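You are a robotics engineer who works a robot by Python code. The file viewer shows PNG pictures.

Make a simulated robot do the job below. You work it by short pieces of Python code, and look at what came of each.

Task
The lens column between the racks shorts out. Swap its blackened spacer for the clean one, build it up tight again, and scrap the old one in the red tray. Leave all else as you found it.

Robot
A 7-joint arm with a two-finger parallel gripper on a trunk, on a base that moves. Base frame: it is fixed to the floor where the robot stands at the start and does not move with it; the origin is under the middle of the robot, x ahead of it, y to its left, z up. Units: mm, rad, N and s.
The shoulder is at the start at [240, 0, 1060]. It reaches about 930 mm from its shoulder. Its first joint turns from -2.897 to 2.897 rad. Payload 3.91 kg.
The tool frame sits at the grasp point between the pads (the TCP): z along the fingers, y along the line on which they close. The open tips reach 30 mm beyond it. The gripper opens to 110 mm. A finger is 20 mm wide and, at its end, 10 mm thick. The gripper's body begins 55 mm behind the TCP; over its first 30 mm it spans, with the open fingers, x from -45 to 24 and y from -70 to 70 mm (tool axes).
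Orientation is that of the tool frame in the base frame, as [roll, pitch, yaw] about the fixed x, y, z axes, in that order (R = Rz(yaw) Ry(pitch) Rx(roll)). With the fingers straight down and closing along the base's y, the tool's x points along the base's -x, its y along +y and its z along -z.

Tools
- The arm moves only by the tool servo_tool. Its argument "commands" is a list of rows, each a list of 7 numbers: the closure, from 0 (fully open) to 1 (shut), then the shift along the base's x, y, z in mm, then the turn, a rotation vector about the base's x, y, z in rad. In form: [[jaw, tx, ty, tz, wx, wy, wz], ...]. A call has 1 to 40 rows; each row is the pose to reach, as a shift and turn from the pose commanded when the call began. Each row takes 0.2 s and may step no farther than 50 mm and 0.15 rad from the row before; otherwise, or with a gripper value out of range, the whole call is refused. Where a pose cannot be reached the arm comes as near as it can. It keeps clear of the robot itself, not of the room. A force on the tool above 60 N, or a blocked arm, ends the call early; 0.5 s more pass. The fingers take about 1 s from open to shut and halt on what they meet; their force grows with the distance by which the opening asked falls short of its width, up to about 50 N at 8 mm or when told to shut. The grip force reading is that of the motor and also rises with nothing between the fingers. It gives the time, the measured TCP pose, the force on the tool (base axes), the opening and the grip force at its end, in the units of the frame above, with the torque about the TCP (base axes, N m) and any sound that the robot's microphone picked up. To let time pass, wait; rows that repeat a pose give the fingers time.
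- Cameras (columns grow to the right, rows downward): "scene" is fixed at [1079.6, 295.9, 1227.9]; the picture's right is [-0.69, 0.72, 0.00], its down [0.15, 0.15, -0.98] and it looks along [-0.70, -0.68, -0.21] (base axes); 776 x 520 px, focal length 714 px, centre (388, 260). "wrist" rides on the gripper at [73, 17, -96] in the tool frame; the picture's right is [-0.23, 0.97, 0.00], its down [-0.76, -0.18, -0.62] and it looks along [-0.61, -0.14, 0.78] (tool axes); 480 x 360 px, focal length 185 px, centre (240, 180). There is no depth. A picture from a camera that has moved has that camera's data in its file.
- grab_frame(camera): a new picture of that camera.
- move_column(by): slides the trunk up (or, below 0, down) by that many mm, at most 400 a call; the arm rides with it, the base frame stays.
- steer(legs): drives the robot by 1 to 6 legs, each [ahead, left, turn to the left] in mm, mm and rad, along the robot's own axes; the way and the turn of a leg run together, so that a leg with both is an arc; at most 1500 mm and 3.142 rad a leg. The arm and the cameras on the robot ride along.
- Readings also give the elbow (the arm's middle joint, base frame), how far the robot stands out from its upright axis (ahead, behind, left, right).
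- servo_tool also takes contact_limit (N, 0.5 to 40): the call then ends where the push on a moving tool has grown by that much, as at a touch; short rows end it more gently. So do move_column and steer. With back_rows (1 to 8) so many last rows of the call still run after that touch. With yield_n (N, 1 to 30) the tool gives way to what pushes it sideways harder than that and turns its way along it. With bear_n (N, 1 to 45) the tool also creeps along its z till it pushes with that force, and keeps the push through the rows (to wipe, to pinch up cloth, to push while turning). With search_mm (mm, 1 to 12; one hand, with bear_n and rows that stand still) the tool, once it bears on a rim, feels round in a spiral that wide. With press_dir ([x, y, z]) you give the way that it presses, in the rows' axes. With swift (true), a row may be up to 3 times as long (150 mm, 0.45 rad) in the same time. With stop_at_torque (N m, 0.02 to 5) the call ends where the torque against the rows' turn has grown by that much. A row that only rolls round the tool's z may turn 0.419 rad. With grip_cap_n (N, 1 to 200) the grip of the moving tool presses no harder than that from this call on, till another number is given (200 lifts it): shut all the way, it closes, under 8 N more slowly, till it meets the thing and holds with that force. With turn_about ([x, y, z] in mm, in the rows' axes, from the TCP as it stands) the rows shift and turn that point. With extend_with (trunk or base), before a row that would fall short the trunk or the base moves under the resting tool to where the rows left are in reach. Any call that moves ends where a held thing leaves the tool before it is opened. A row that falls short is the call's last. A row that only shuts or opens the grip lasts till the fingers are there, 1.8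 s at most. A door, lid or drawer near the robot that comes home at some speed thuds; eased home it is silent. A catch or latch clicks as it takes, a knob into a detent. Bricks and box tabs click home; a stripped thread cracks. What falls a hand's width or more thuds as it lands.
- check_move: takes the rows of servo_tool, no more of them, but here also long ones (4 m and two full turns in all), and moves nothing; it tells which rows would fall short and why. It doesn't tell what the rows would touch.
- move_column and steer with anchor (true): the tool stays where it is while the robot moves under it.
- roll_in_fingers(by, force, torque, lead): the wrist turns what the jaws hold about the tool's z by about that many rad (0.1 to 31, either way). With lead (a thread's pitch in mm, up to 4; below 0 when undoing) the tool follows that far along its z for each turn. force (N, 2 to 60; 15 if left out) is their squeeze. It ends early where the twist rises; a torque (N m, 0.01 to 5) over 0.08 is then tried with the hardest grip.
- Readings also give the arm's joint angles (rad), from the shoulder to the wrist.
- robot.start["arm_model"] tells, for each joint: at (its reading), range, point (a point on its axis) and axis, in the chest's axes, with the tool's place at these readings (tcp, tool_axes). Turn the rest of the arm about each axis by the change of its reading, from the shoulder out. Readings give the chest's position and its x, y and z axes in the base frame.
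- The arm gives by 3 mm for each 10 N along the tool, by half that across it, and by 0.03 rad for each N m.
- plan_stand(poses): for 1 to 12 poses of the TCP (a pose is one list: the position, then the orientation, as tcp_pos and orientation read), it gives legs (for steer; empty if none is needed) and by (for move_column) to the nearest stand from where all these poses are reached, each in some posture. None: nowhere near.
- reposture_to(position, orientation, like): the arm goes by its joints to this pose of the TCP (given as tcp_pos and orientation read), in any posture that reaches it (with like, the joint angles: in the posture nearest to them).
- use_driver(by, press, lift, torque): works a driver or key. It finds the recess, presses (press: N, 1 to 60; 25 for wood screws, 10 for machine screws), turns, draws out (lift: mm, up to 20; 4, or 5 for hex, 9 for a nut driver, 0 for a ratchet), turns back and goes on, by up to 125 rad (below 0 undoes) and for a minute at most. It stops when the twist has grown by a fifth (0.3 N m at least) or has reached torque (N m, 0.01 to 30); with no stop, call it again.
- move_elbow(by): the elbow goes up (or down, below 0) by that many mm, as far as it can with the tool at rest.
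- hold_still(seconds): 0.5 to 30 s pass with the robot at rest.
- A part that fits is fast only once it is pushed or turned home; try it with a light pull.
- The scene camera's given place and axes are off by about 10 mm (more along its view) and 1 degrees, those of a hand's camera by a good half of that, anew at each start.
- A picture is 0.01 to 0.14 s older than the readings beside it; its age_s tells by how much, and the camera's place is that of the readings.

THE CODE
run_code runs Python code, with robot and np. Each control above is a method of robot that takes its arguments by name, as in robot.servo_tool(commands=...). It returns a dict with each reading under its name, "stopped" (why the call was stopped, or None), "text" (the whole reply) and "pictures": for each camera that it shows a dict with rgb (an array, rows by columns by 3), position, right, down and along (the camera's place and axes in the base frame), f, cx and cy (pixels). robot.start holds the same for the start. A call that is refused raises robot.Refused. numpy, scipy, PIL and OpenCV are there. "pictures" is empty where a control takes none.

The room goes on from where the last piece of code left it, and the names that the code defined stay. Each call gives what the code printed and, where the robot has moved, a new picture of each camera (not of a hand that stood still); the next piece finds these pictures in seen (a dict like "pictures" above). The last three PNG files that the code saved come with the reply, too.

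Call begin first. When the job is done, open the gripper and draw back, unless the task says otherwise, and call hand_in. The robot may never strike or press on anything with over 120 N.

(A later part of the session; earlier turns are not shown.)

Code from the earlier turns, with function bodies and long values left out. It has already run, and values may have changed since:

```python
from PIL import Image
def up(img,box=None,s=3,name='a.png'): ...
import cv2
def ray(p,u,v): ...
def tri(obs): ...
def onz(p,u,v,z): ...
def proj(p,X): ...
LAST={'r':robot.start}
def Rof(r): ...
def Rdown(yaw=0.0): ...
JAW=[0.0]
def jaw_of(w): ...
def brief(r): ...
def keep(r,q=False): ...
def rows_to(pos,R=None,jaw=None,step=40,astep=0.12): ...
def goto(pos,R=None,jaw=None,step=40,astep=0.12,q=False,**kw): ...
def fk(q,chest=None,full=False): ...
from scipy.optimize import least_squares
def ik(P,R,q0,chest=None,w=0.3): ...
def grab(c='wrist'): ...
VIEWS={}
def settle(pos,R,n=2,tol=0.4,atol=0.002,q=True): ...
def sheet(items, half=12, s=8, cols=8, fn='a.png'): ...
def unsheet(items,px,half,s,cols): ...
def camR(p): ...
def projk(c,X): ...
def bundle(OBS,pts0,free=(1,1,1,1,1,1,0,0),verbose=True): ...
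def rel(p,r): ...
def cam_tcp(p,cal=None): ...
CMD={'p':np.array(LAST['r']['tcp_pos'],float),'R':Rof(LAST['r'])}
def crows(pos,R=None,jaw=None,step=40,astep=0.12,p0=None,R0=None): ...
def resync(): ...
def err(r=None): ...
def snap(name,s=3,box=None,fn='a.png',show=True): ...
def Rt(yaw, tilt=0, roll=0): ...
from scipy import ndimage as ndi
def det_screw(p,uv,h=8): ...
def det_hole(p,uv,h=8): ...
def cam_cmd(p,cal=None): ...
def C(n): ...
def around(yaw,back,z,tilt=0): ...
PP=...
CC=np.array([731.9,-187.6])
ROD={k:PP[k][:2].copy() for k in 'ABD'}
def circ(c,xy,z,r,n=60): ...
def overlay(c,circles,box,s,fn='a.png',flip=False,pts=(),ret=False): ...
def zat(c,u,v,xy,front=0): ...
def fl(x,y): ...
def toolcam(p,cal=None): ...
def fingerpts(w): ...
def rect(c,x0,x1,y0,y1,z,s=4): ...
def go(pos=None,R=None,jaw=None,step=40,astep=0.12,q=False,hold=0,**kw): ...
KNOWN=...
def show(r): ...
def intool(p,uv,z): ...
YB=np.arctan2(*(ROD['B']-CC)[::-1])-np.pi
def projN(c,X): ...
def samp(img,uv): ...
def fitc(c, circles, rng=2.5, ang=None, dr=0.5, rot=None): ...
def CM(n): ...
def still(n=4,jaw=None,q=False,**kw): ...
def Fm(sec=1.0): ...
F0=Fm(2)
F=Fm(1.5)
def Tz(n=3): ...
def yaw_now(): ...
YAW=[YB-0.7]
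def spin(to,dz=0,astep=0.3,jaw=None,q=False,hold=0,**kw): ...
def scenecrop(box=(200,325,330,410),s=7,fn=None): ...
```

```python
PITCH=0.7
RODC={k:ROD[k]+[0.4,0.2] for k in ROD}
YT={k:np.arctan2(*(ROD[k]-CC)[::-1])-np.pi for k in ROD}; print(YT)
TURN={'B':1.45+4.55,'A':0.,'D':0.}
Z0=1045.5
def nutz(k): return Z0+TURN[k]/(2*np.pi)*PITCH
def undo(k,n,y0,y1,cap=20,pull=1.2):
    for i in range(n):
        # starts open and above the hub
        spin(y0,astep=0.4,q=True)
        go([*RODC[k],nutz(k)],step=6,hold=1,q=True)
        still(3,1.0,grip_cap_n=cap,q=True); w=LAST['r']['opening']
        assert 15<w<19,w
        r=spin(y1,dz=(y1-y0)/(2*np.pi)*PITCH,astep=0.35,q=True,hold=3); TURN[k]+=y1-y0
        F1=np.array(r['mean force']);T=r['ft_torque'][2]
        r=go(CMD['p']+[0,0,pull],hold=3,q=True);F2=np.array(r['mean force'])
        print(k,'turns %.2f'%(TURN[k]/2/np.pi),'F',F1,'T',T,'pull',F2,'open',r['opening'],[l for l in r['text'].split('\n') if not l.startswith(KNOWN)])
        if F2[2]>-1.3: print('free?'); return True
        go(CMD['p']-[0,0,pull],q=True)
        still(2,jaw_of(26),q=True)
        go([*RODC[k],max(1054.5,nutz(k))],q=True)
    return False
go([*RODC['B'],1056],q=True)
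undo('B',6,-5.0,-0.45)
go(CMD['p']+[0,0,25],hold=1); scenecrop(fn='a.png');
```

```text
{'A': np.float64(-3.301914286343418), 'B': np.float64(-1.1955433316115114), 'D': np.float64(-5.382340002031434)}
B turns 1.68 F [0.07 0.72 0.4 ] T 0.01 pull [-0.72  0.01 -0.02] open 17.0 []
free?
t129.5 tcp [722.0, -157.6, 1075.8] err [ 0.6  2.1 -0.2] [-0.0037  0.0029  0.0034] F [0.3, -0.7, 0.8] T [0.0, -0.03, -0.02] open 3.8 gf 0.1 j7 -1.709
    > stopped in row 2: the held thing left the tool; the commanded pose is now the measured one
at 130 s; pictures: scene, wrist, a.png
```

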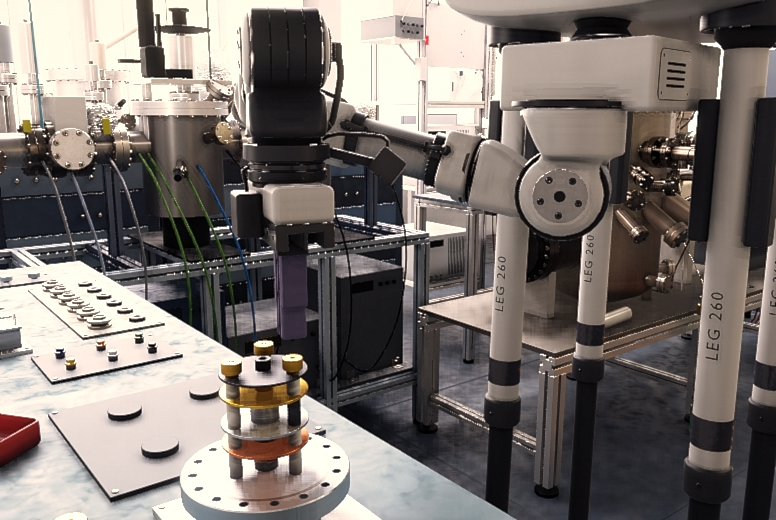

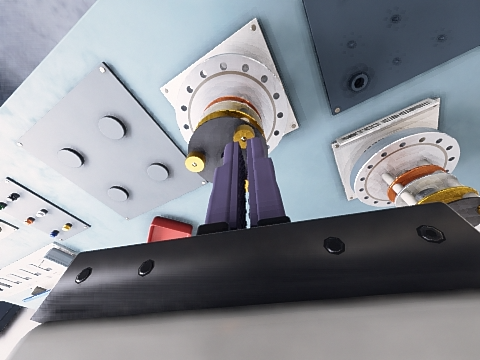

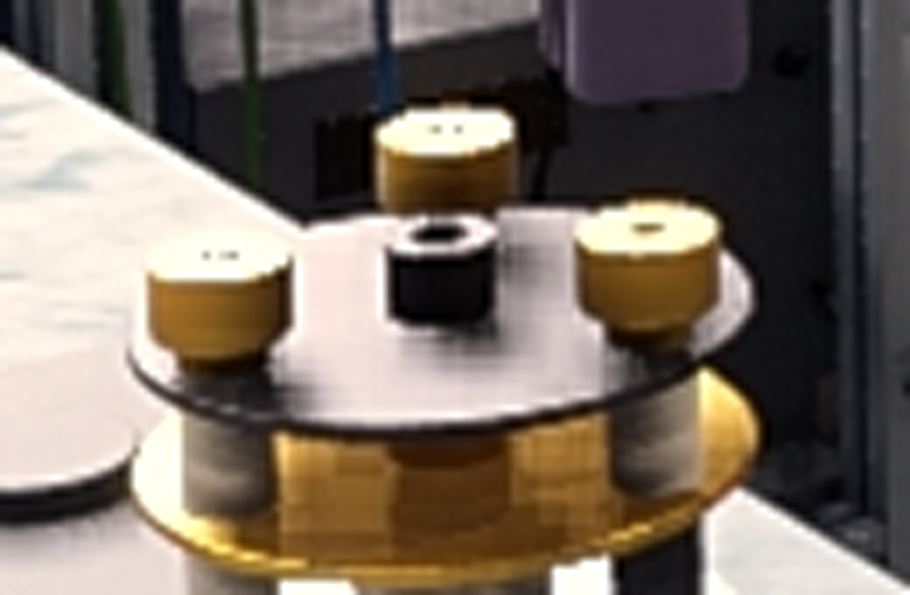

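```python
still(3,jaw_of(28))
go([*RODC['B'],1058],hold=1); spin(YT['B'],hold=1)
p=snap('t',show=False)
print('hub offs',fitc(CM('t'),[(CC,1021,7),(CC,1021,3.8)]),fitc(C('t'),[(CC,1021,7),(CC,1021,3.8)]))
go([*RODC['B'],nutz('B')],step=5,hold=2)
still(3,1.0,grip_cap_n=20); print(Fm(1))
for dz in [0.5]*6+[-0.5]*8:
    r=go(CMD['p']+[0,0,dz],hold=3,q=True); print(CMD['p'][2].round(1),r['tcp_pos'][2],r['mean force'],r['chest position'][2])
go(CMD['p']+[0,0,1],hold=1);still(2,jaw_of(26));
```

```text
t131.4 tcp [722.3, -159.7, 1073.9] err [ 0.9 -0.  -2.1] [-0.0037  0.0029  0.0034] F [-0.13, -0.01, -0.09] T [-0.01, 0.0, 0.02] open 27.8 gf 0.1 j7 -1.709
t132.1 tcp [723.5, -158.1, 1055.8] err [ 2.1  1.6 -2.2] [-0.0037  0.0029  0.0034] F [-0.2, -0.1, 0.3] T [0.0, -0.01, -0.03] open 27.8 gf 0.1 j7 -1.705
yaw -1.20 t133.4 tcp [723.4, -159.8, 1056.2] err [ 2.  -0.1 -1.8] [-0.0004  0.0037  0.001 ] F [-0.7, -0.2, 1.0] T [0.0, 0.04, -0.01] open 27.8 gf 0.1 j7 -0.983
hub offs [-0.7  -2.25] [ 0.9 -1. ]
t134.6 tcp [722.7, -158.7, 1046.2] err [ 1.3  1.  -0.5] [-0.0004  0.0037  0.002 ] F [-0.08, 0.32, -0.06] T [0.0, -0.01, 0.0] open 27.8 gf 0.1 j7 -0.977
t136.2 tcp [721.5, -158.4, 1045.1] err [ 0.1  1.3 -1.6] [-0.0011  0.0056  0.003 ] F [-2.45, -0.49, 0.06] T [-0.03, 0.03, 0.0] open 16.9 gf 17.8 j7 -0.979
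[-4.09 -0.64  0.11]
1047.2 1045.1 [-4.16, -0.37, -0.14] 1140.5
1047.7 1045.1 [-4.12, -0.26, -0.07] 1140.5
1048.2 1045.1 [-4.45, 0.05, -0.25] 1140.5
1048.7 1045.1 [-2.27, -1.57, -2.13] 1140.5
1049.2 1045.1 [-4.05, -0.18, -2.21] 1140.5
1049.7 1045.1 [-4.15, -0.21, -4.39] 1140.5
1049.2 1045.2 [-1.76, 0.22, -5.52] 1140.4
1048.7 1045.2 [-1.28, 0.22, -3.27] 1140.4
1048.2 1045.2 [-3.38, -1.77, -0.66] 1140.5
1047.7 1045.2 [-2.98, -2.11, -1.02] 1140.5
1047.2 1045.2 [-1.03, -0.08, -0.36] 1140.5
1046.7 1045.2 [-1.1, -0.1, -0.09] 1140.5
1046.2 1045.2 [-0.68, 0.05, -0.14] 1140.5
1045.7 1045.2 [-4.5, -0.24, 0.29] 1140.5
t150.7 tcp [721.5, -158.5, 1045.2] err [ 0.1  1.2 -1.5] [-0.0022  0.0084  0.003 ] F [-3.2, -1.3, -1.8] T [-0.01, 0.08, 0.0] open 16.9 gf 17.2 j7 -0.977
t152.8 tcp [720.2, -159.9, 1045.6] err [-1.2 -0.2 -1.1] [-0.0013  0.0033  0.003 ] F [-0.1, 0.0, -0.06] T [0.01, 0.0, -0.04] open 26.2 gf 0.0 j7 -0.977
at 153 s; pictures: scene, wrist
```

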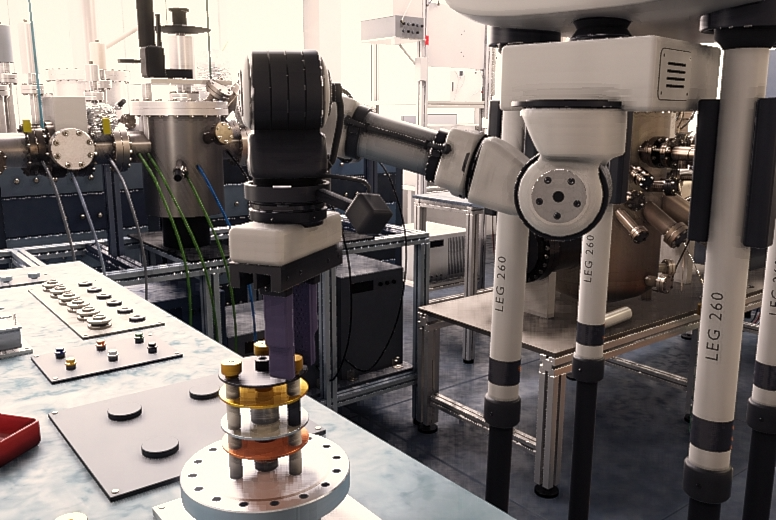

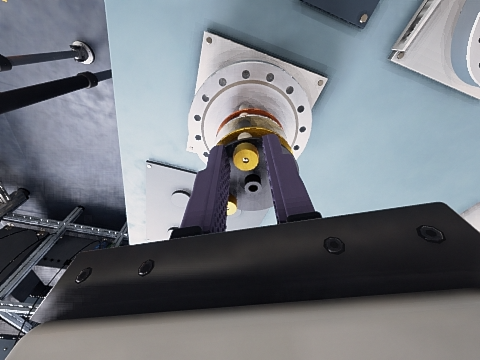

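```python
CMD['p']=CMD['p']+[0.7,0.2,-2.0]
def extra(r): return [l for l in r['text'].split('\n') if not l.startswith(KNOWN)]
def undo(k,n,y0,y1,cap=20,pull=3.8):
    for i in range(n):
        spin(y0,astep=0.4,q=True)
        go([*RODC[k],nutz(k)],step=6,hold=1,q=True)
        still(3,1.0,grip_cap_n=cap,q=True); w=LAST['r']['opening']
        assert 15<w<19,w
        r=spin(y1,dz=(y1-y0)/(2*np.pi)*PITCH,astep=0.35,q=True,hold=3); TURN[k]+=y1-y0
        assert not r['stopped']
        F1=np.array(r['mean force']);T=r['ft_torque'][2]
        r=go(CMD['p']+[0,0,pull],hold=3,q=True);F2=np.array(r['mean force'])
        print(k,'turns %.2f'%(TURN[k]/2/np.pi),'F',F1,'T',T,'pull',F2,'open',r['opening'],'z',r['tcp_pos'][2],extra(r))
        if F2[2]>-1.5: print('free?'); return True
        go(CMD['p']-[0,0,pull],q=True)
        still(2,jaw_of(26),q=True)
        go([*RODC[k],max(1054.5,nutz(k)+2)],q=True)
    return False
go([*RODC['B'],1055],q=True)
if not undo('B',6,-5.0,-0.45):
    go(CMD['p']+[0,0,25],hold=1)
scenecrop(fn='a.png');
```

```text
B turns 2.40 F [1.75 1.92 0.58] T 0.0 pull [-0.49  0.61 -7.91] open 16.8 z 1048.1 []
B turns 3.13 F [0.26 0.36 0.53] T 0.02 pull [-0.8   0.23 -8.31] open 17.2 z 1048.4 []
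B turns 3.85 F [-0.12  0.12 -0.23] T 0.0 pull [-0.97  0.19 -8.66] open 17.0 z 1050.2 []
B turns 4.58 F [0.02 0.64 0.22] T -0.05 pull [ 0.07 -0.45  0.07] open 16.9 z 1054.1 []
free?
at 197 s; pictures: scene, wrist, a.png
```

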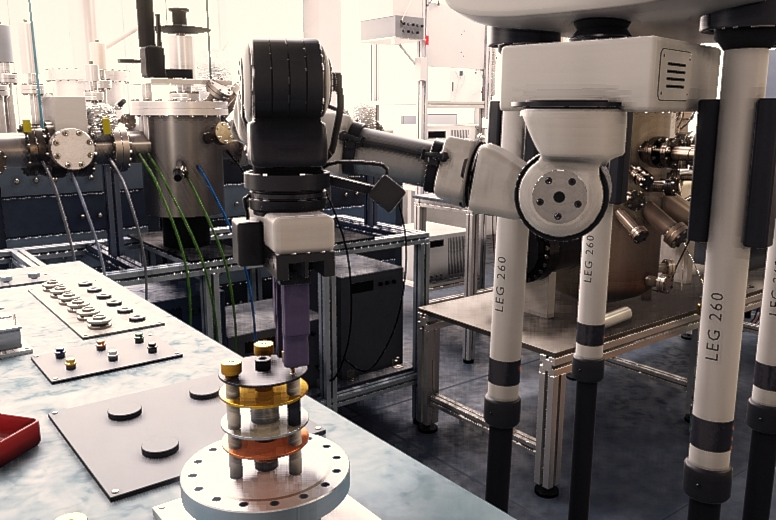

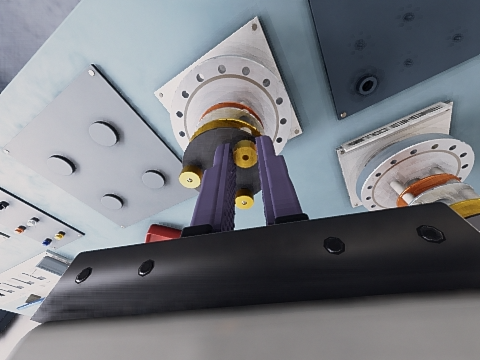

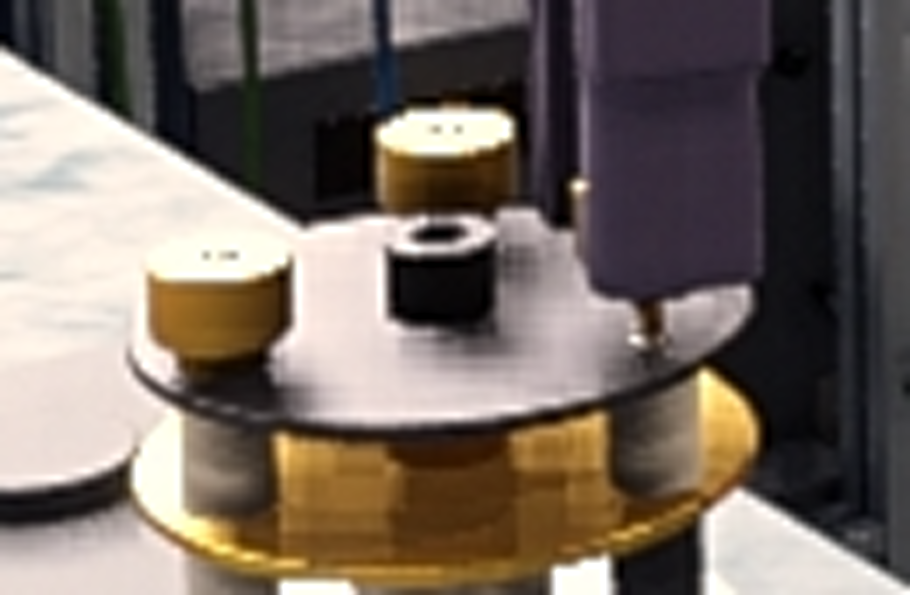

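```python
r=go(CMD['p']+[0,0,12],step=2,hold=1,contact_limit=6)
p=snap('nB_off',8,(200,110,300,210),'b.png')
r=go(CMD['p']+[0,0,20],step=5,hold=1)
scenecrop((200,305,330,410),fn='a.png');
```

```text
t198.2 tcp [722.1, -159.0, 1064.5] err [ 0.7  0.7 -0. ] [ 0.001  -0.0016  0.0004] F [-0.6, 0.0, -1.0] T [0.0, -0.03, -0.01] open 16.9 gf 17.8 j7 -1.7
t199.4 tcp [722.4, -159.8, 1085.4] err [ 1.  -0.1  0.9] [ 0.001  -0.0016  0.0004] F [0.1, -1.3, -0.3] T [-0.01, -0.01, -0.03] open 16.9 gf 18.2 j7 -1.705
at 199 s; pictures: scene, wrist, b.png, a.png
```

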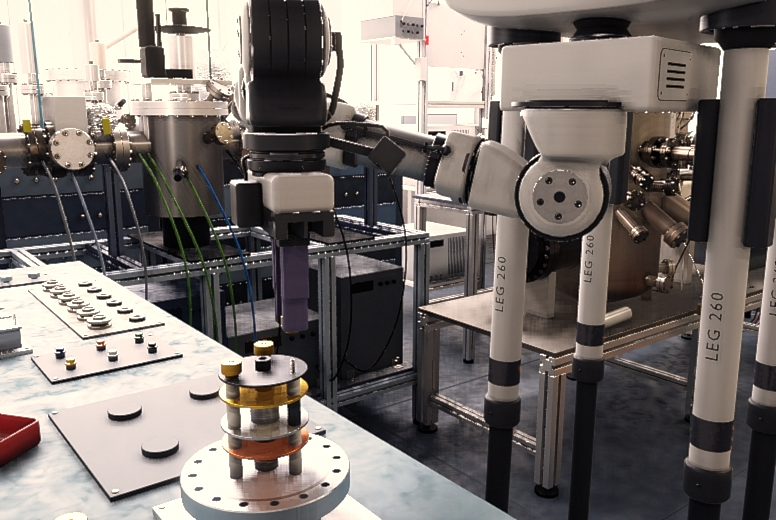

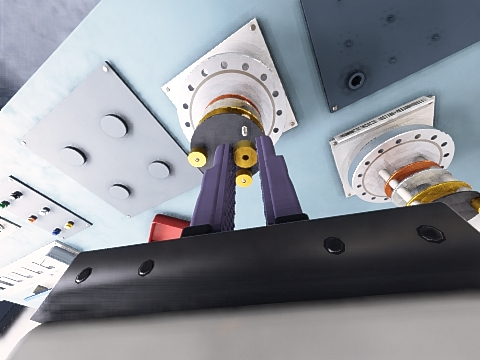

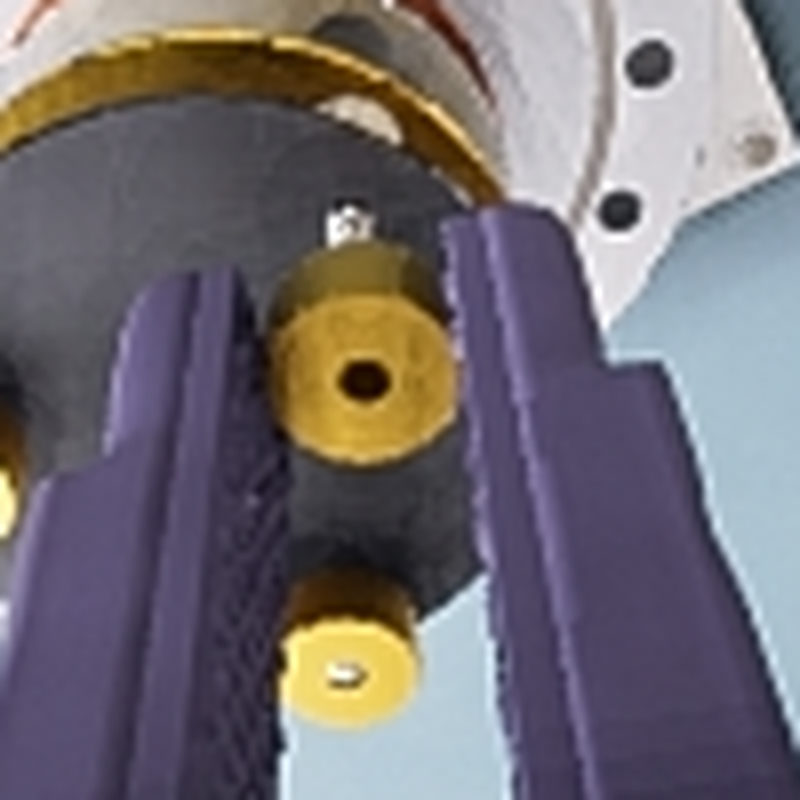

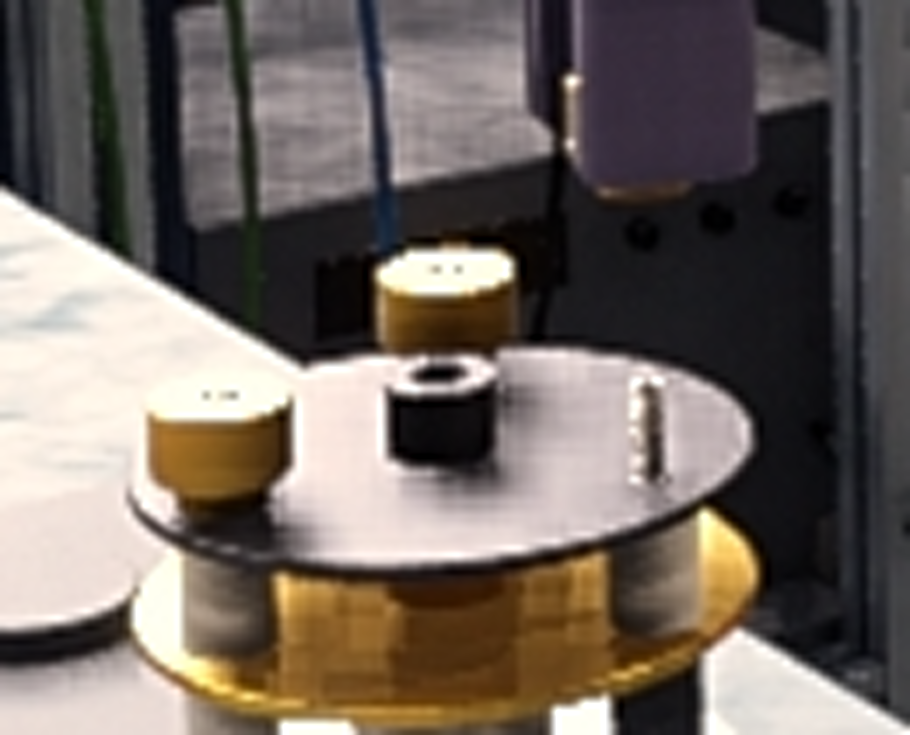

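```python
def det_dark(p,uv,h=5):
    c=np.round(uv).astype(int)
    if c[0]<h or c[1]<h or c[0]>480-h or c[1]>235: return None
    t=p['rgb'][c[1]-h:c[1]+h,c[0]-h:c[0]+h].astype(float)
    if (t[...,0]>t[...,1]).any(): return None
    g=t.mean(2); d=np.median(g)-g
    if d.max()<22: return None
    w=np.clip(d-0.5*d.max(),0,None)
    return c-h+np.array(ndi.center_of_mass(w))[::-1]+.5
def grid(g,i,j): return np.array([g[0]+g[3]*(i*np.cos(g[2])-j*np.sin(g[2])),g[1]+g[3]*(i*np.sin(g[2])+j*np.cos(g[2]))])
g0=np.array([665.5,-0.5,-0.15,51,869]);ob=[]
for vn in ['pr1','pr2','pr3','pr4','pr5','pin0']+['c%d'%i for i in range(11)]:
    for i in range(4):
        for j in range(4):
            if (i,j)==(3,0): continue
            d=det_dark(VIEWS[vn],projk(C(vn),[*grid(g0,i,j),869]))
            if d is not None: ob.append((C(vn),i,j,d))
s=least_squares(lambda g:np.concatenate([projk(c,[*grid(g,i,j),g[4]])-d for c,i,j,d in ob]),g0,loss='soft_l1');G=s.x;print(len(ob),G,np.sqrt(np.mean(s.fun**2)))
PIN={(i,j):grid(G,i,j) for i in range(4) for j in range(4)}
tc=toolcam(VIEWS['nB_off']);print('nut in tool',intool(VIEWS['nB_off'],(200+364/8,110+381/8),20.5))
go([*PIN[0,0],1085]); go([*PIN[0,0],935],hold=2)
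p=snap('t',show=False)
overlay(CM('t'),[(PIN[k],z,1.5) for k in [(0,0),(0,1),(1,0)] for z in (865,873)],(200,90,320,190),9)
```

```text
234 [ 6.66468351e+02  1.60359664e-01 -1.50660841e-01  5.00471888e+01
  8.67969710e+02] 0.6852969411980745
nut in tool [ 0.13919453 -0.23406898 20.5       ]
t200.8 tcp [668.2, -1.5, 1085.4] err [ 1.7 -1.7  0.4] [ 0.001  -0.0016  0.0004] F [0.1, -0.2, -0.6] T [0.03, -0.03, 0.02] open 16.9 gf 18.1 j7 -1.267
t202.2 tcp [666.4, -2.8, 933.2] err [-0.1 -3.  -1.8] [ 0.001  -0.0016  0.0004] F [0.12, 0.02, -1.04] T [-0.03, 0.02, 0.03] open 16.9 gf 18.1 j7 -1.204
at 202 s; pictures: scene, wrist, a.png
```

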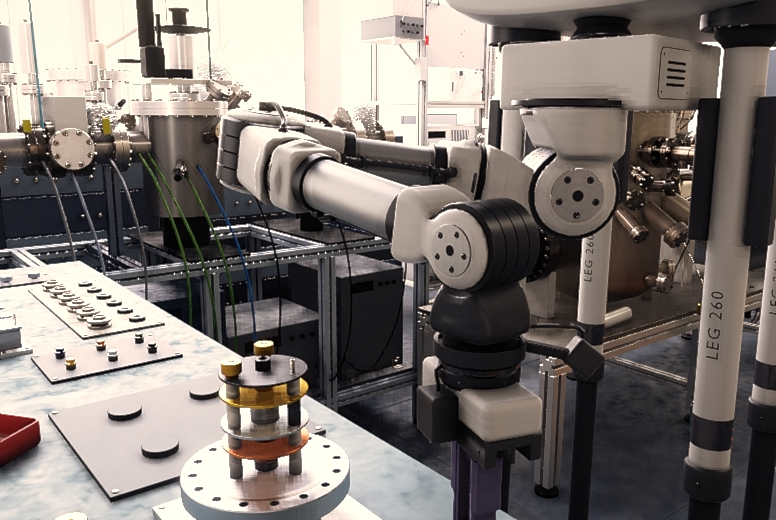

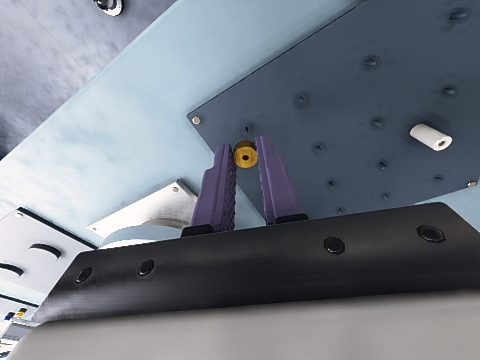

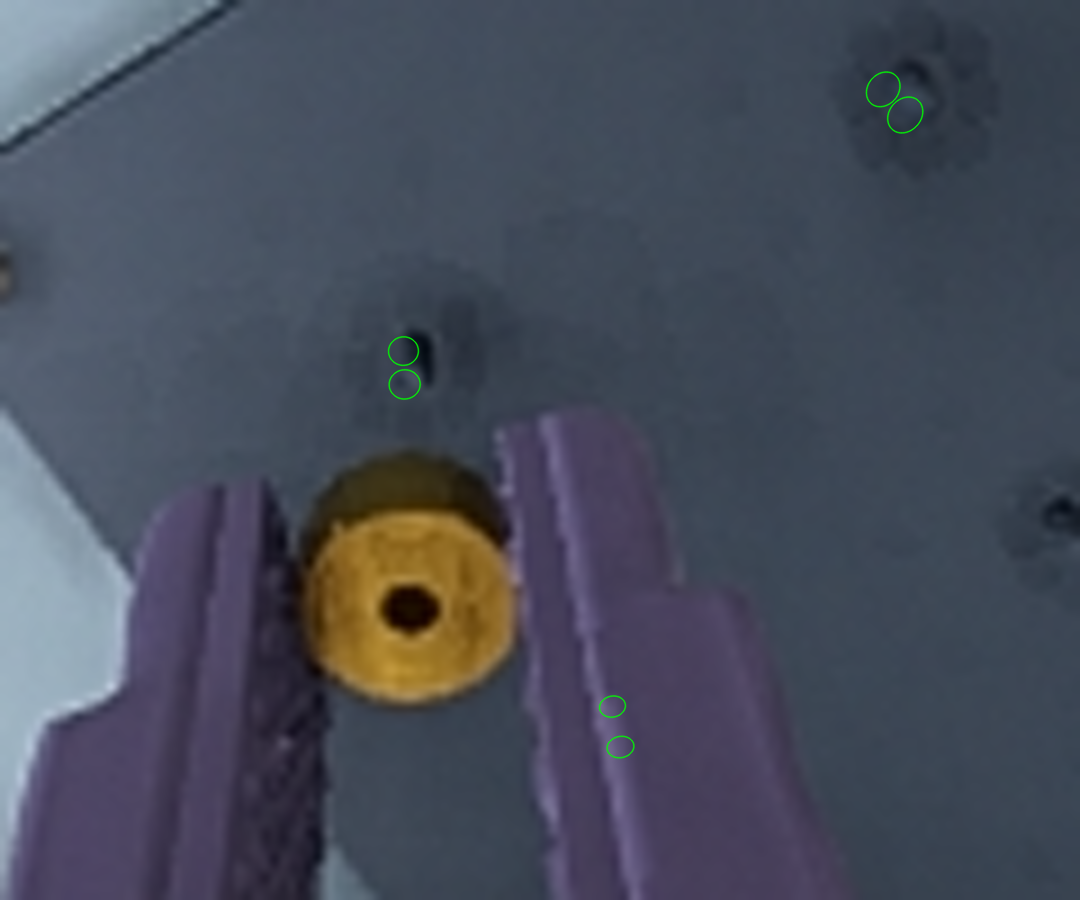

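```python
SCR={k:PP[k] for k in ('s1','s2','s4','x3')}
_cs=np.mean([SCR[k][:2] for k in SCR],0); print(_cs,np.mean(list(PIN.values()),0))
def shifted(c,d):
    c=dict(c);c['position']=c['position']+d;return c
def det_dark(p,uv,h=6,thr=12):
    c=np.round(uv).astype(int)
    if c[0]<h or c[1]<h or c[0]>480-h or c[1]>235: return None
    t=p['rgb'][c[1]-h:c[1]+h,c[0]-h:c[0]+h].astype(float)
    if (t[...,0]>t[...,1]+2).any() or t.max()>170: return None
    g=t.mean(2); d=np.median(g)-g
    if d.max()<thr: return None
    w=np.clip(d-0.5*d.max(),0,None)
    return c-h+np.array(ndi.center_of_mass(w))[::-1]+.5
def loc_rack(name,verbose=True):
    p=VIEWS[name];c=CM(name);ob=[]
    for k,xy in PIN.items():
        if k==(3,0): continue
        X=np.array([*xy,868.]); 
        if (X-c['position'])@c['along']<30: continue
        d=det_dark(p,projk(c,X))
        if d is not None: ob.append((X,d))
    for k,X in SCR.items():
        d=det_screw(p,projk(c,X))
        if d is not None: ob.append((X,d))
    s=least_squares(lambda d:np.concatenate([projk(shifted(c,d),X)-uv for X,uv in ob]+[d*0.15]),np.zeros(3),loss='soft_l1',f_scale=0.7)
    if verbose: print('true-cmd',s.x.round(2),'n',len(ob),'rms',np.sqrt(np.mean(s.fun**2)).round(2))
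    return s.x
d=loc_rack('t')
overlay(shifted(CM('t'),d),[(PIN[k],z,1.5) for k in PIN for z in (865,873)],(180,40,420,220),5)
```

```text
[751.89110653  62.44686432] [751.95622814  63.11326118]
true-cmd [ 0.3  -2.26 -0.11] n 14 rms 1.07
at 202 s; pictures: a.png
```

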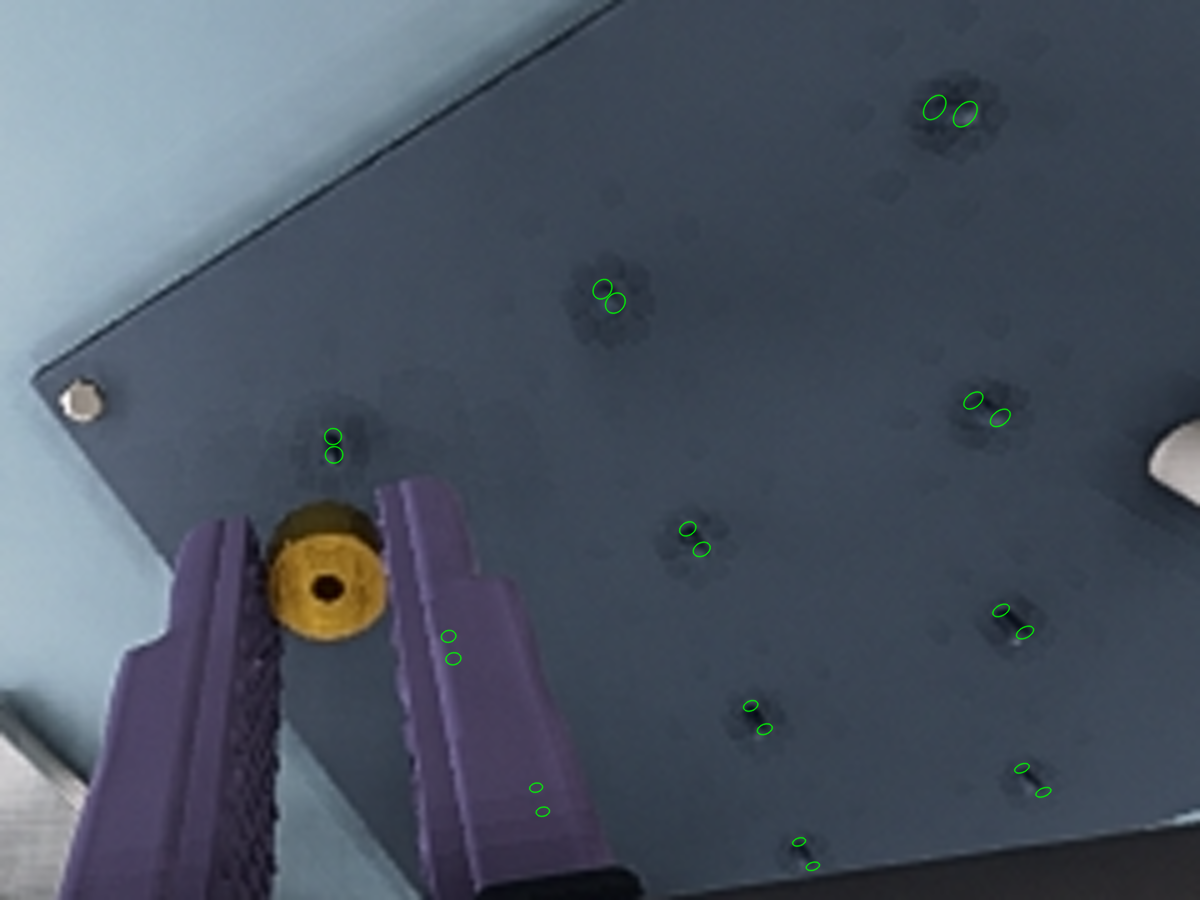

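```python
xy=PIN[0,0]+[-0.3,1.9]
go([*xy,922],hold=1); snap('t',show=False); loc_rack('t')
r=go([*xy,896],step=1.0,contact_limit=3)
snap('t',6,(180,80,340,200)); loc_rack('t');
```

```text
t202.9 tcp [666.5, 0.3, 922.8] err [ 0.3 -1.8  0.8] [ 0.001  -0.0016  0.0004] F [0.3, -0.1, 0.2] T [0.01, 0.01, -0.03] open 16.9 gf 17.9 j7 -1.197
true-cmd [ 1.18 -1.44  1.6 ] n 11 rms 1.26
t206.5 tcp [666.8, 2.1, 908.6] err [0.6 0.  0.8] [ 0.001  -0.0016  0.0004] F [0.9, 0.4, -0.8] T [-0.04, -0.01, 0.05] open 16.9 gf 17.9 j7 -1.187
    > stopped in row 16: the force on the tool changed by as much as was asked; the commanded pose now lies on the row's line, as far along as the tool got
true-cmd [1.24 0.09 1.7 ] n 8 rms 0.49
at 206 s; pictures: scene, wrist, a.png
```

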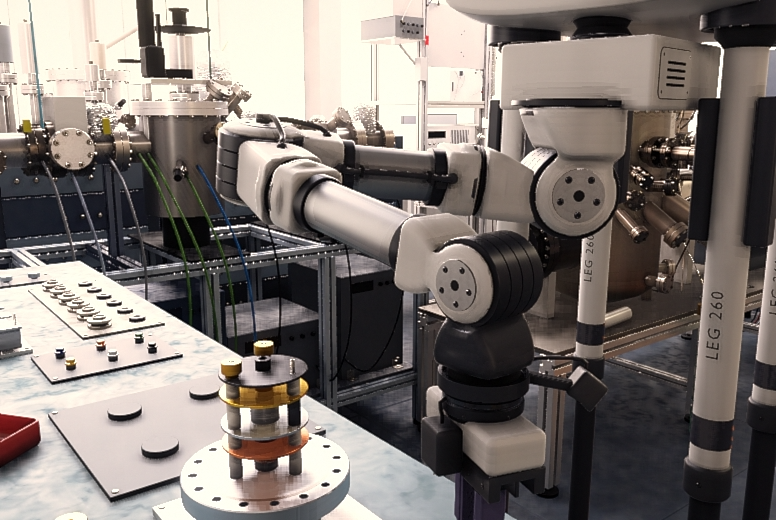

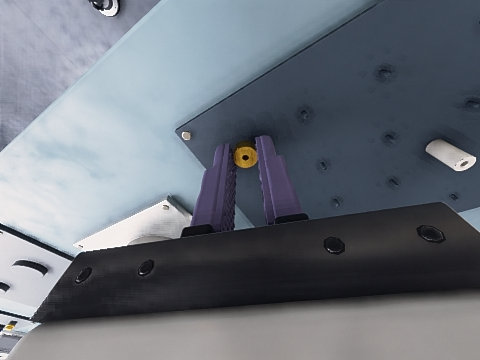

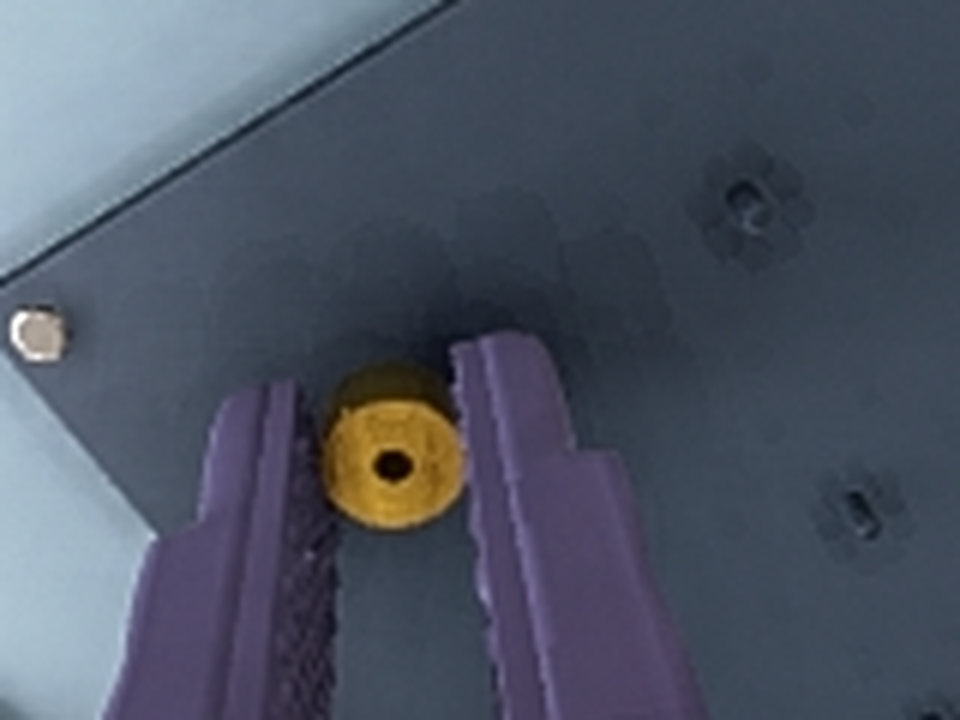

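```python
def servo(target,loc,tol=0.35,n=7,gain=0.9,verbose=True):
    for i in range(n):
        snap('t',show=False); d=loc('t',False); e=np.array(target)-(CMD['p'][:2]+d[:2])
        if verbose: print('  e',e.round(2),'d',d.round(2))
        if np.linalg.norm(e)<tol: return True
        go(CMD['p']+[*(gain*e),0],hold=1,q=True)
    return False
go(CMD['p']+[0,0,6],hold=1);go(CMD['p']-[0,0,4],step=2,hold=1)
servo(PIN[0,0],loc_rack)
r=go([*CMD['p'][:2],895],step=1.0,contact_limit=3)
snap('t',6,(180,80,340,200)); print(CMD['p']+loc_rack('t'),PIN[0,0])
```

```text
t207.0 tcp [666.3, 1.7, 915.2] err [ 0.1 -0.4  1.4] [ 0.001  -0.0016  0.0004] F [0.1, -0.3, 1.0] T [0.01, 0.03, 0.04] open 16.9 gf 18.0 j7 -1.189
t207.7 tcp [666.2, 1.3, 910.8] err [ 0.  -0.8  1. ] [ 0.001  -0.0016  0.0004] F [-0.9, -0.5, -0.6] T [0.02, 0.03, 0.04] open 16.9 gf 18.2 j7 -1.189
  e [-0.28 -1.07] d [ 0.58 -0.83  3.1 ]
  e [-0.29 -1.14] d [0.84 0.2  1.49]
  e [1.13 0.42] d [-0.32 -0.33  2.08]
  e [-0.46  0.44] d [ 0.25 -0.73  2.48]
  e [-0.18  0.47] d [ 0.39 -1.16  2.37]
  e [ 0.37 -0.3 ] d [-0.   -0.82  2.16]
  e [ 0.46 -0.39] d [-0.43 -0.46  2.15]
t213.7 tcp [665.9, 0.2, 904.3] err [-0.9 -0.5  1.8] [ 0.001  -0.0016  0.0004] F [0.0, -0.8, -0.5] T [-0.04, 0.02, 0.0] open 16.9 gf 18.1 j7 -1.187
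    > stopped in row 9: the force on the tool changed by as much as was asked; the commanded pose now lies on the row's line, as far along as the tool got
true-cmd [-0.53 -0.27  2.34] n 9 rms 0.7
[6.66319430e+02 3.88105161e-01 9.04843727e+02] [6.66468351e+02 1.60359664e-01]
at 214 s; pictures: scene, wrist, a.png
```

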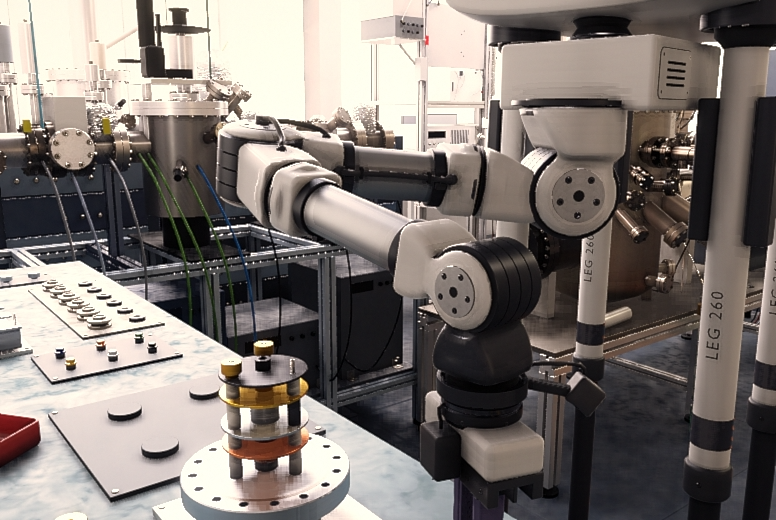

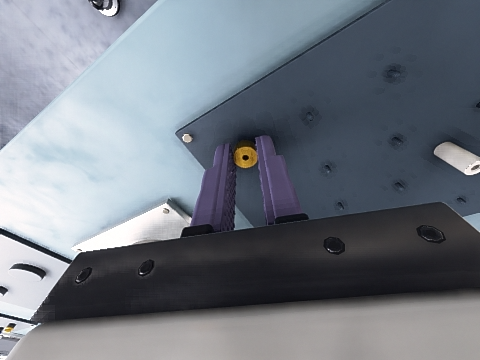

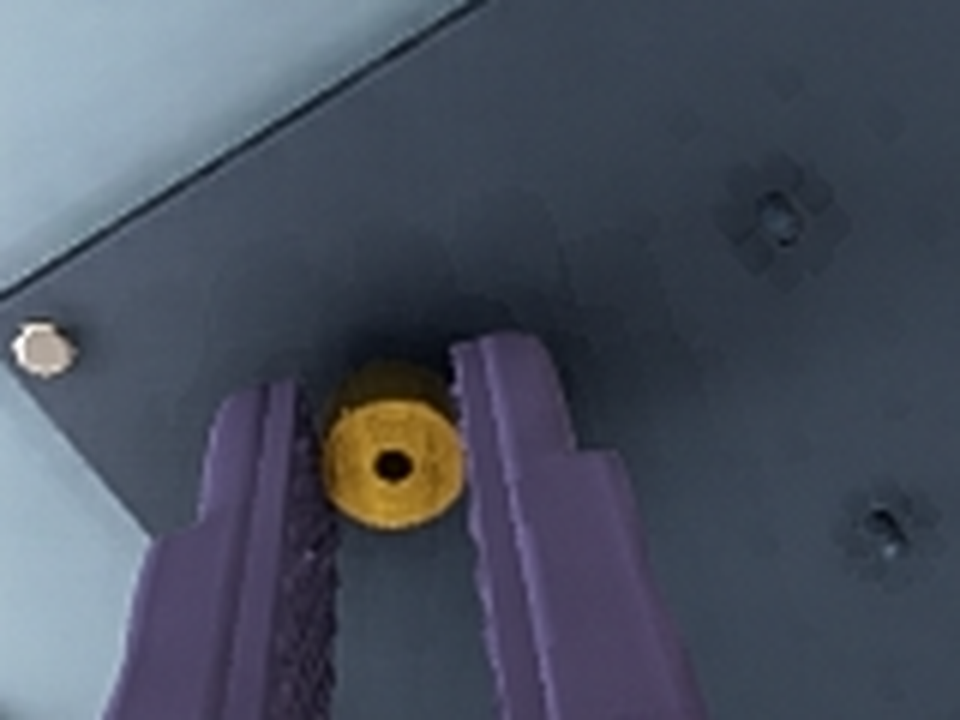

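```python
for i in range(6):
    r=go(CMD['p']-[0,0,0.8],hold=2,q=True); print(CMD['p'][2].round(1),r['tcp_pos'],r['mean force'],r['ft_torque'],extra(r))
    if r['mean force'][2]>5: break
snap('t',6,(180,80,340,200)); print(CMD['p']+loc_rack('t'),PIN[0,0])
```

```text
901.7 [666.3, 0.3, 904.3] [-1.09, -2.29, 0.15] [-0.05, 0.0, -0.03] []
900.9 [667.0, -0.1, 901.9] [-0.21, -1.71, 0.51] [-0.03, -0.03, -0.01] []
900.1 [667.3, 1.7, 902.1] [-1.45, -2.02, 0.95] [-0.07, 0.1, 0.02] []
899.3 [667.0, 2.0, 901.4] [-0.41, -1.04, 1.12] [0.0, 0.01, 0.04] []
898.5 [667.0, 2.0, 901.4] [-0.13, -0.92, -0.04] [-0.02, 0.0, 0.0] []
897.7 [667.0, 2.0, 901.4] [0.04, -0.53, 2.65] [0.02, 0.02, 0.04] []
true-cmd [ 0.26 -0.5   4.17] n 9 rms 0.63
[6.67108250e+02 1.53546350e-01 9.01870068e+02] [6.66468351e+02 1.60359664e-01]
at 218 s; pictures: scene, wrist, a.png
```

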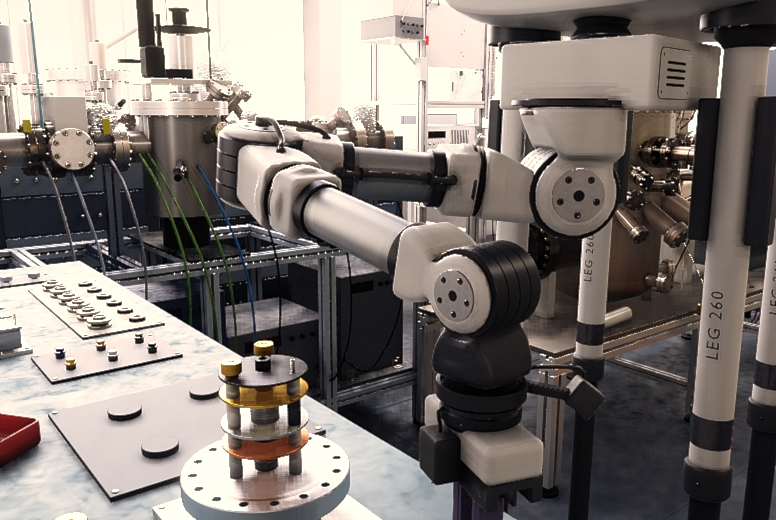

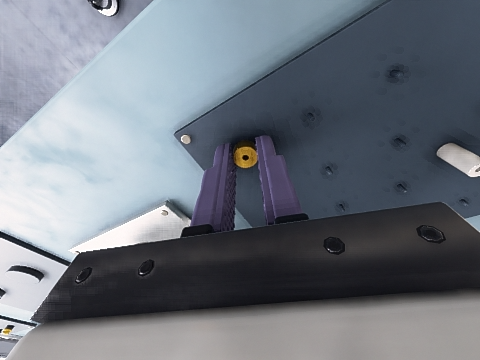

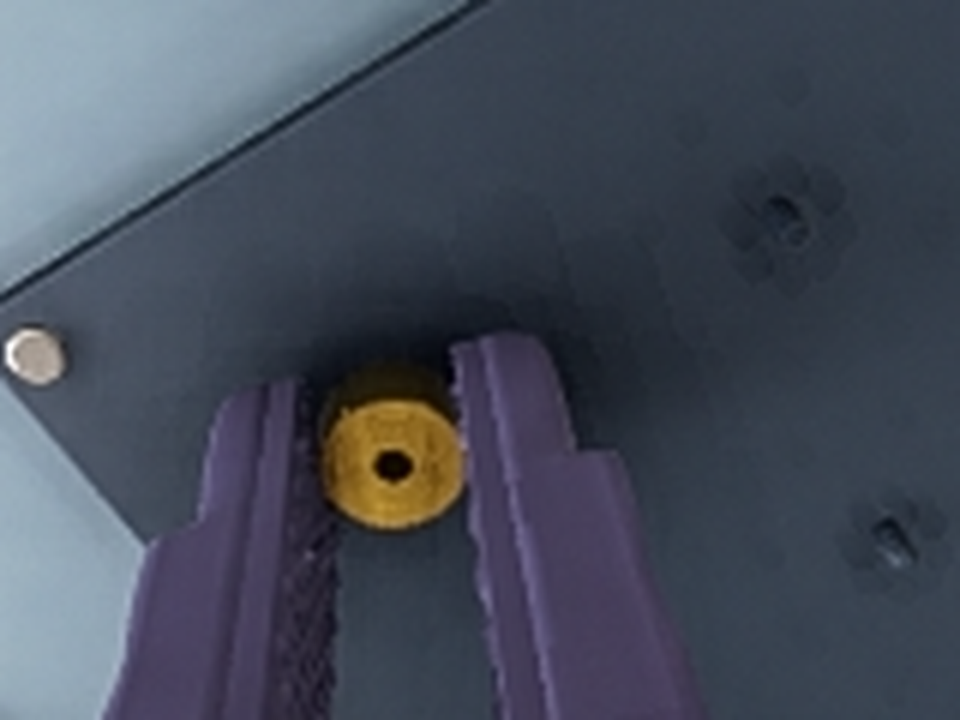

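```python
r=go(CMD['p']-[0,0,0.8],hold=2)
r=go(CMD['p']+[0,0,1.2],hold=2)
still(3,jaw_of(28))
p=snap('nB_put',show=False); PARK={'nB':dict(pin=(0,0),cmd=CMD['p'].copy(),yaw=YAW[0],true=CMD['p']+loc_rack('nB_put'))}
go(CMD['p']+[0,0,30],step=10,hold=1); snap('t',6,(180,80,340,200));
```

```text
t218.5 tcp [667.1, 2.1, 901.4] err [0.3 1.4 4.5] [-0.001  -0.0006  0.0014] F [-1.55, -2.39, 6.16] T [-0.04, 0.02, 0.01] open 16.9 gf 17.7 j7 -1.189
t219.2 tcp [667.0, 2.0, 901.4] err [0.2 1.3 3.3] [ 0.0001 -0.0034  0.0014] F [-0.29, -0.26, 2.93] T [-0.02, 0.01, 0.0] open 16.9 gf 18.7 j7 -1.189
t220.4 tcp [666.4, 0.5, 900.4] err [-0.4 -0.2  2.3] [ 0.0001 -0.0034  0.0014] F [-0.21, -0.1, 0.88] T [-0.02, 0.01, -0.01] open 28.3 gf 0.0 j7 -1.187
true-cmd [ 0.15 -0.27  2.61] n 8 rms 0.48
t221.6 tcp [667.6, 1.9, 932.0] err [0.8 1.2 3.9] [ 0.0001 -0.0034  0.0014] F [1.3, 0.5, -0.7] T [0.0, -0.01, 0.03] open 28.3 gf 0.0 j7 -1.197
at 222 s; pictures: scene, wrist, a.png
```

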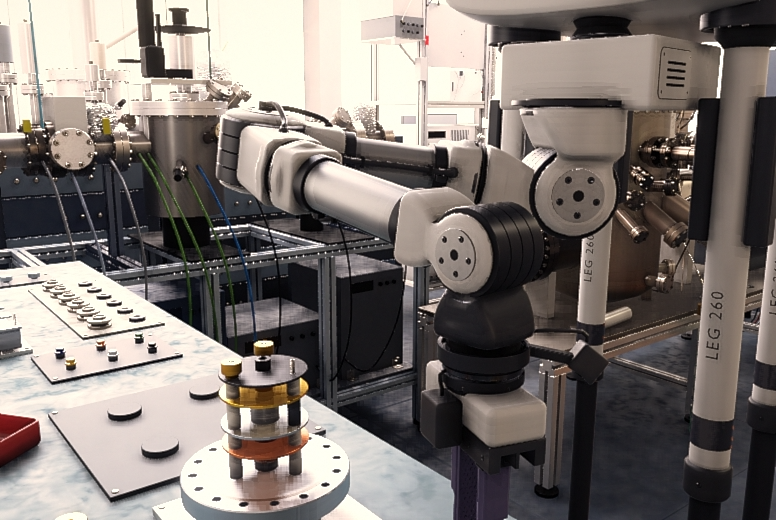

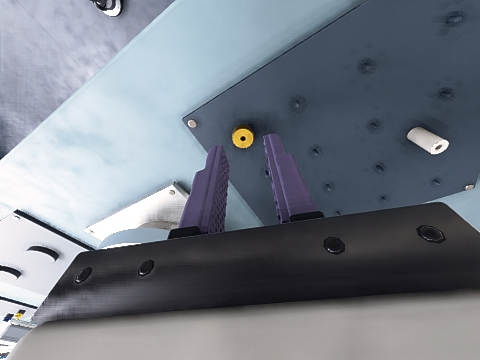

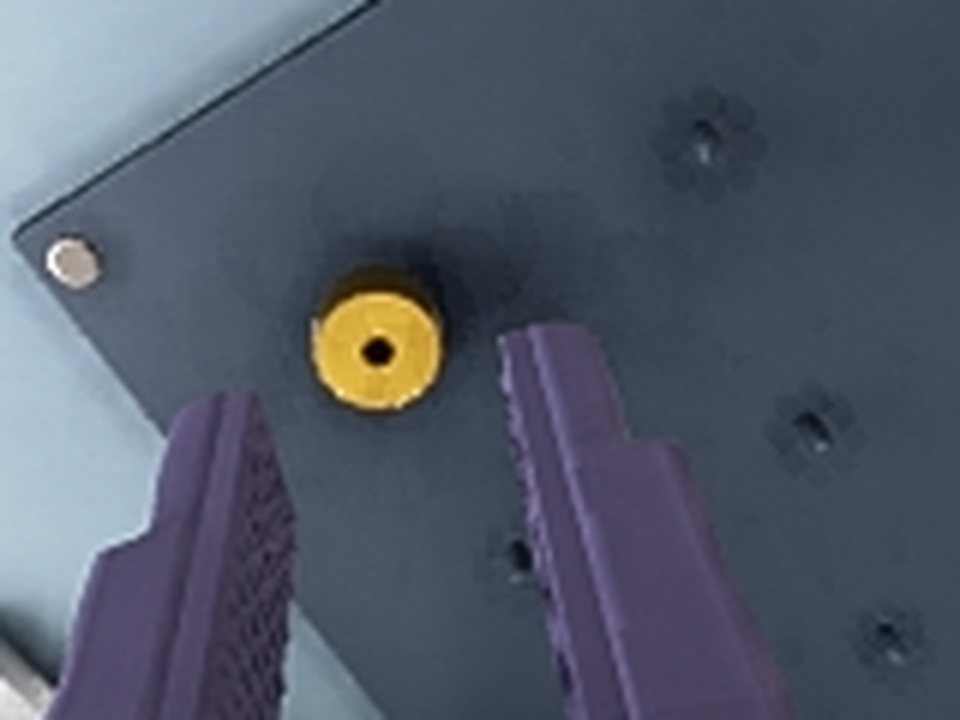

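```python
CMD['p']=CMD['p']+[0,0,2.3]
def det_hole_f(p,uv,h=6):
    c=np.round(uv).astype(int)
    if c[0]<h or c[1]<h or c[0]>480-h or c[1]>235: return None
    g=p['rgb'][c[1]-h:c[1]+h,c[0]-h:c[0]+h].astype(float).mean(2)
    g=cv2.resize(g,None,fx=4,fy=4,interpolation=cv2.INTER_CUBIC)
    bg=np.percentile(g,70)
    if bg<160: return None
    m=g<bg-0.45*(bg-g[4*h-10:4*h+10,4*h-10:4*h+10].min())
    if bg-g[4*h-10:4*h+10,4*h-10:4*h+10].min()<60: return None
    lab,n=ndi.label(m)
    best=None
    for i in range(1,n+1):
        mm=lab==i
        if mm[0].any() or mm[-1].any() or mm[:,0].any() or mm[:,-1].any() or mm.sum()<100: continue
        cs=np.array(ndi.center_of_mass(mm))[::-1]
        if np.linalg.norm(cs-4*h)<12: best=c-h+(cs+.5)/4
    return best
X=onz(C('nB1'),190+883/8,100+69/8,918.3); X2=onz(C('nB1'),190+897/8,100+232/8,918.3)
for x in (X,X2): print(np.linalg.norm(x[:2]-CC),np.arctan2(*(x[:2]-CC)[::-1]))
def fh(f,i): a=f[4]+i*np.pi/8; return np.array([f[0]+f[3]*np.cos(a),f[1]+f[3]*np.sin(a),f[2]])
f0=np.array([*CC,918.3,np.linalg.norm(X[:2]-CC),np.arctan2(*(X[:2]-CC)[::-1])]);ob=[]
vs=['k0','k1','k2','k3','k4','k5','k6','nB0','nB1','nB2','nB_off','side1','side2']
for vn in vs:
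    for i in range(16):
        d=det_hole_f(VIEWS[vn],projk(C(vn),fh(f0,i)))
        if d is not None: ob.append((vn,i,d))
s=least_squares(lambda f:np.concatenate([projk(C(v),fh(f,i))-d for v,i,d in ob]),f0,loss='soft_l1');FL=s.x;print(len(ob),FL,np.sqrt(np.mean(s.fun**2)))
print({v:sum(o[0]==v for o in ob) for v in vs})
```

```text
65.14000307031004 0.6438081397937684
64.8061725455223 0.24946965089782455
113 [ 7.32031634e+02 -1.87574642e+02  9.18358417e+02  6.50336366e+01
  6.33836879e-01] 0.6407308210343902
{'k0': 8, 'k1': 11, 'k2': 6, 'k3': 10, 'k4': 10, 'k5': 9, 'k6': 10, 'nB0': 10, 'nB1': 10, 'nB2': 7, 'nB_off': 10, 'side1': 6, 'side2': 6}
at 222 s; pictures: none, as the robot has not moved
```

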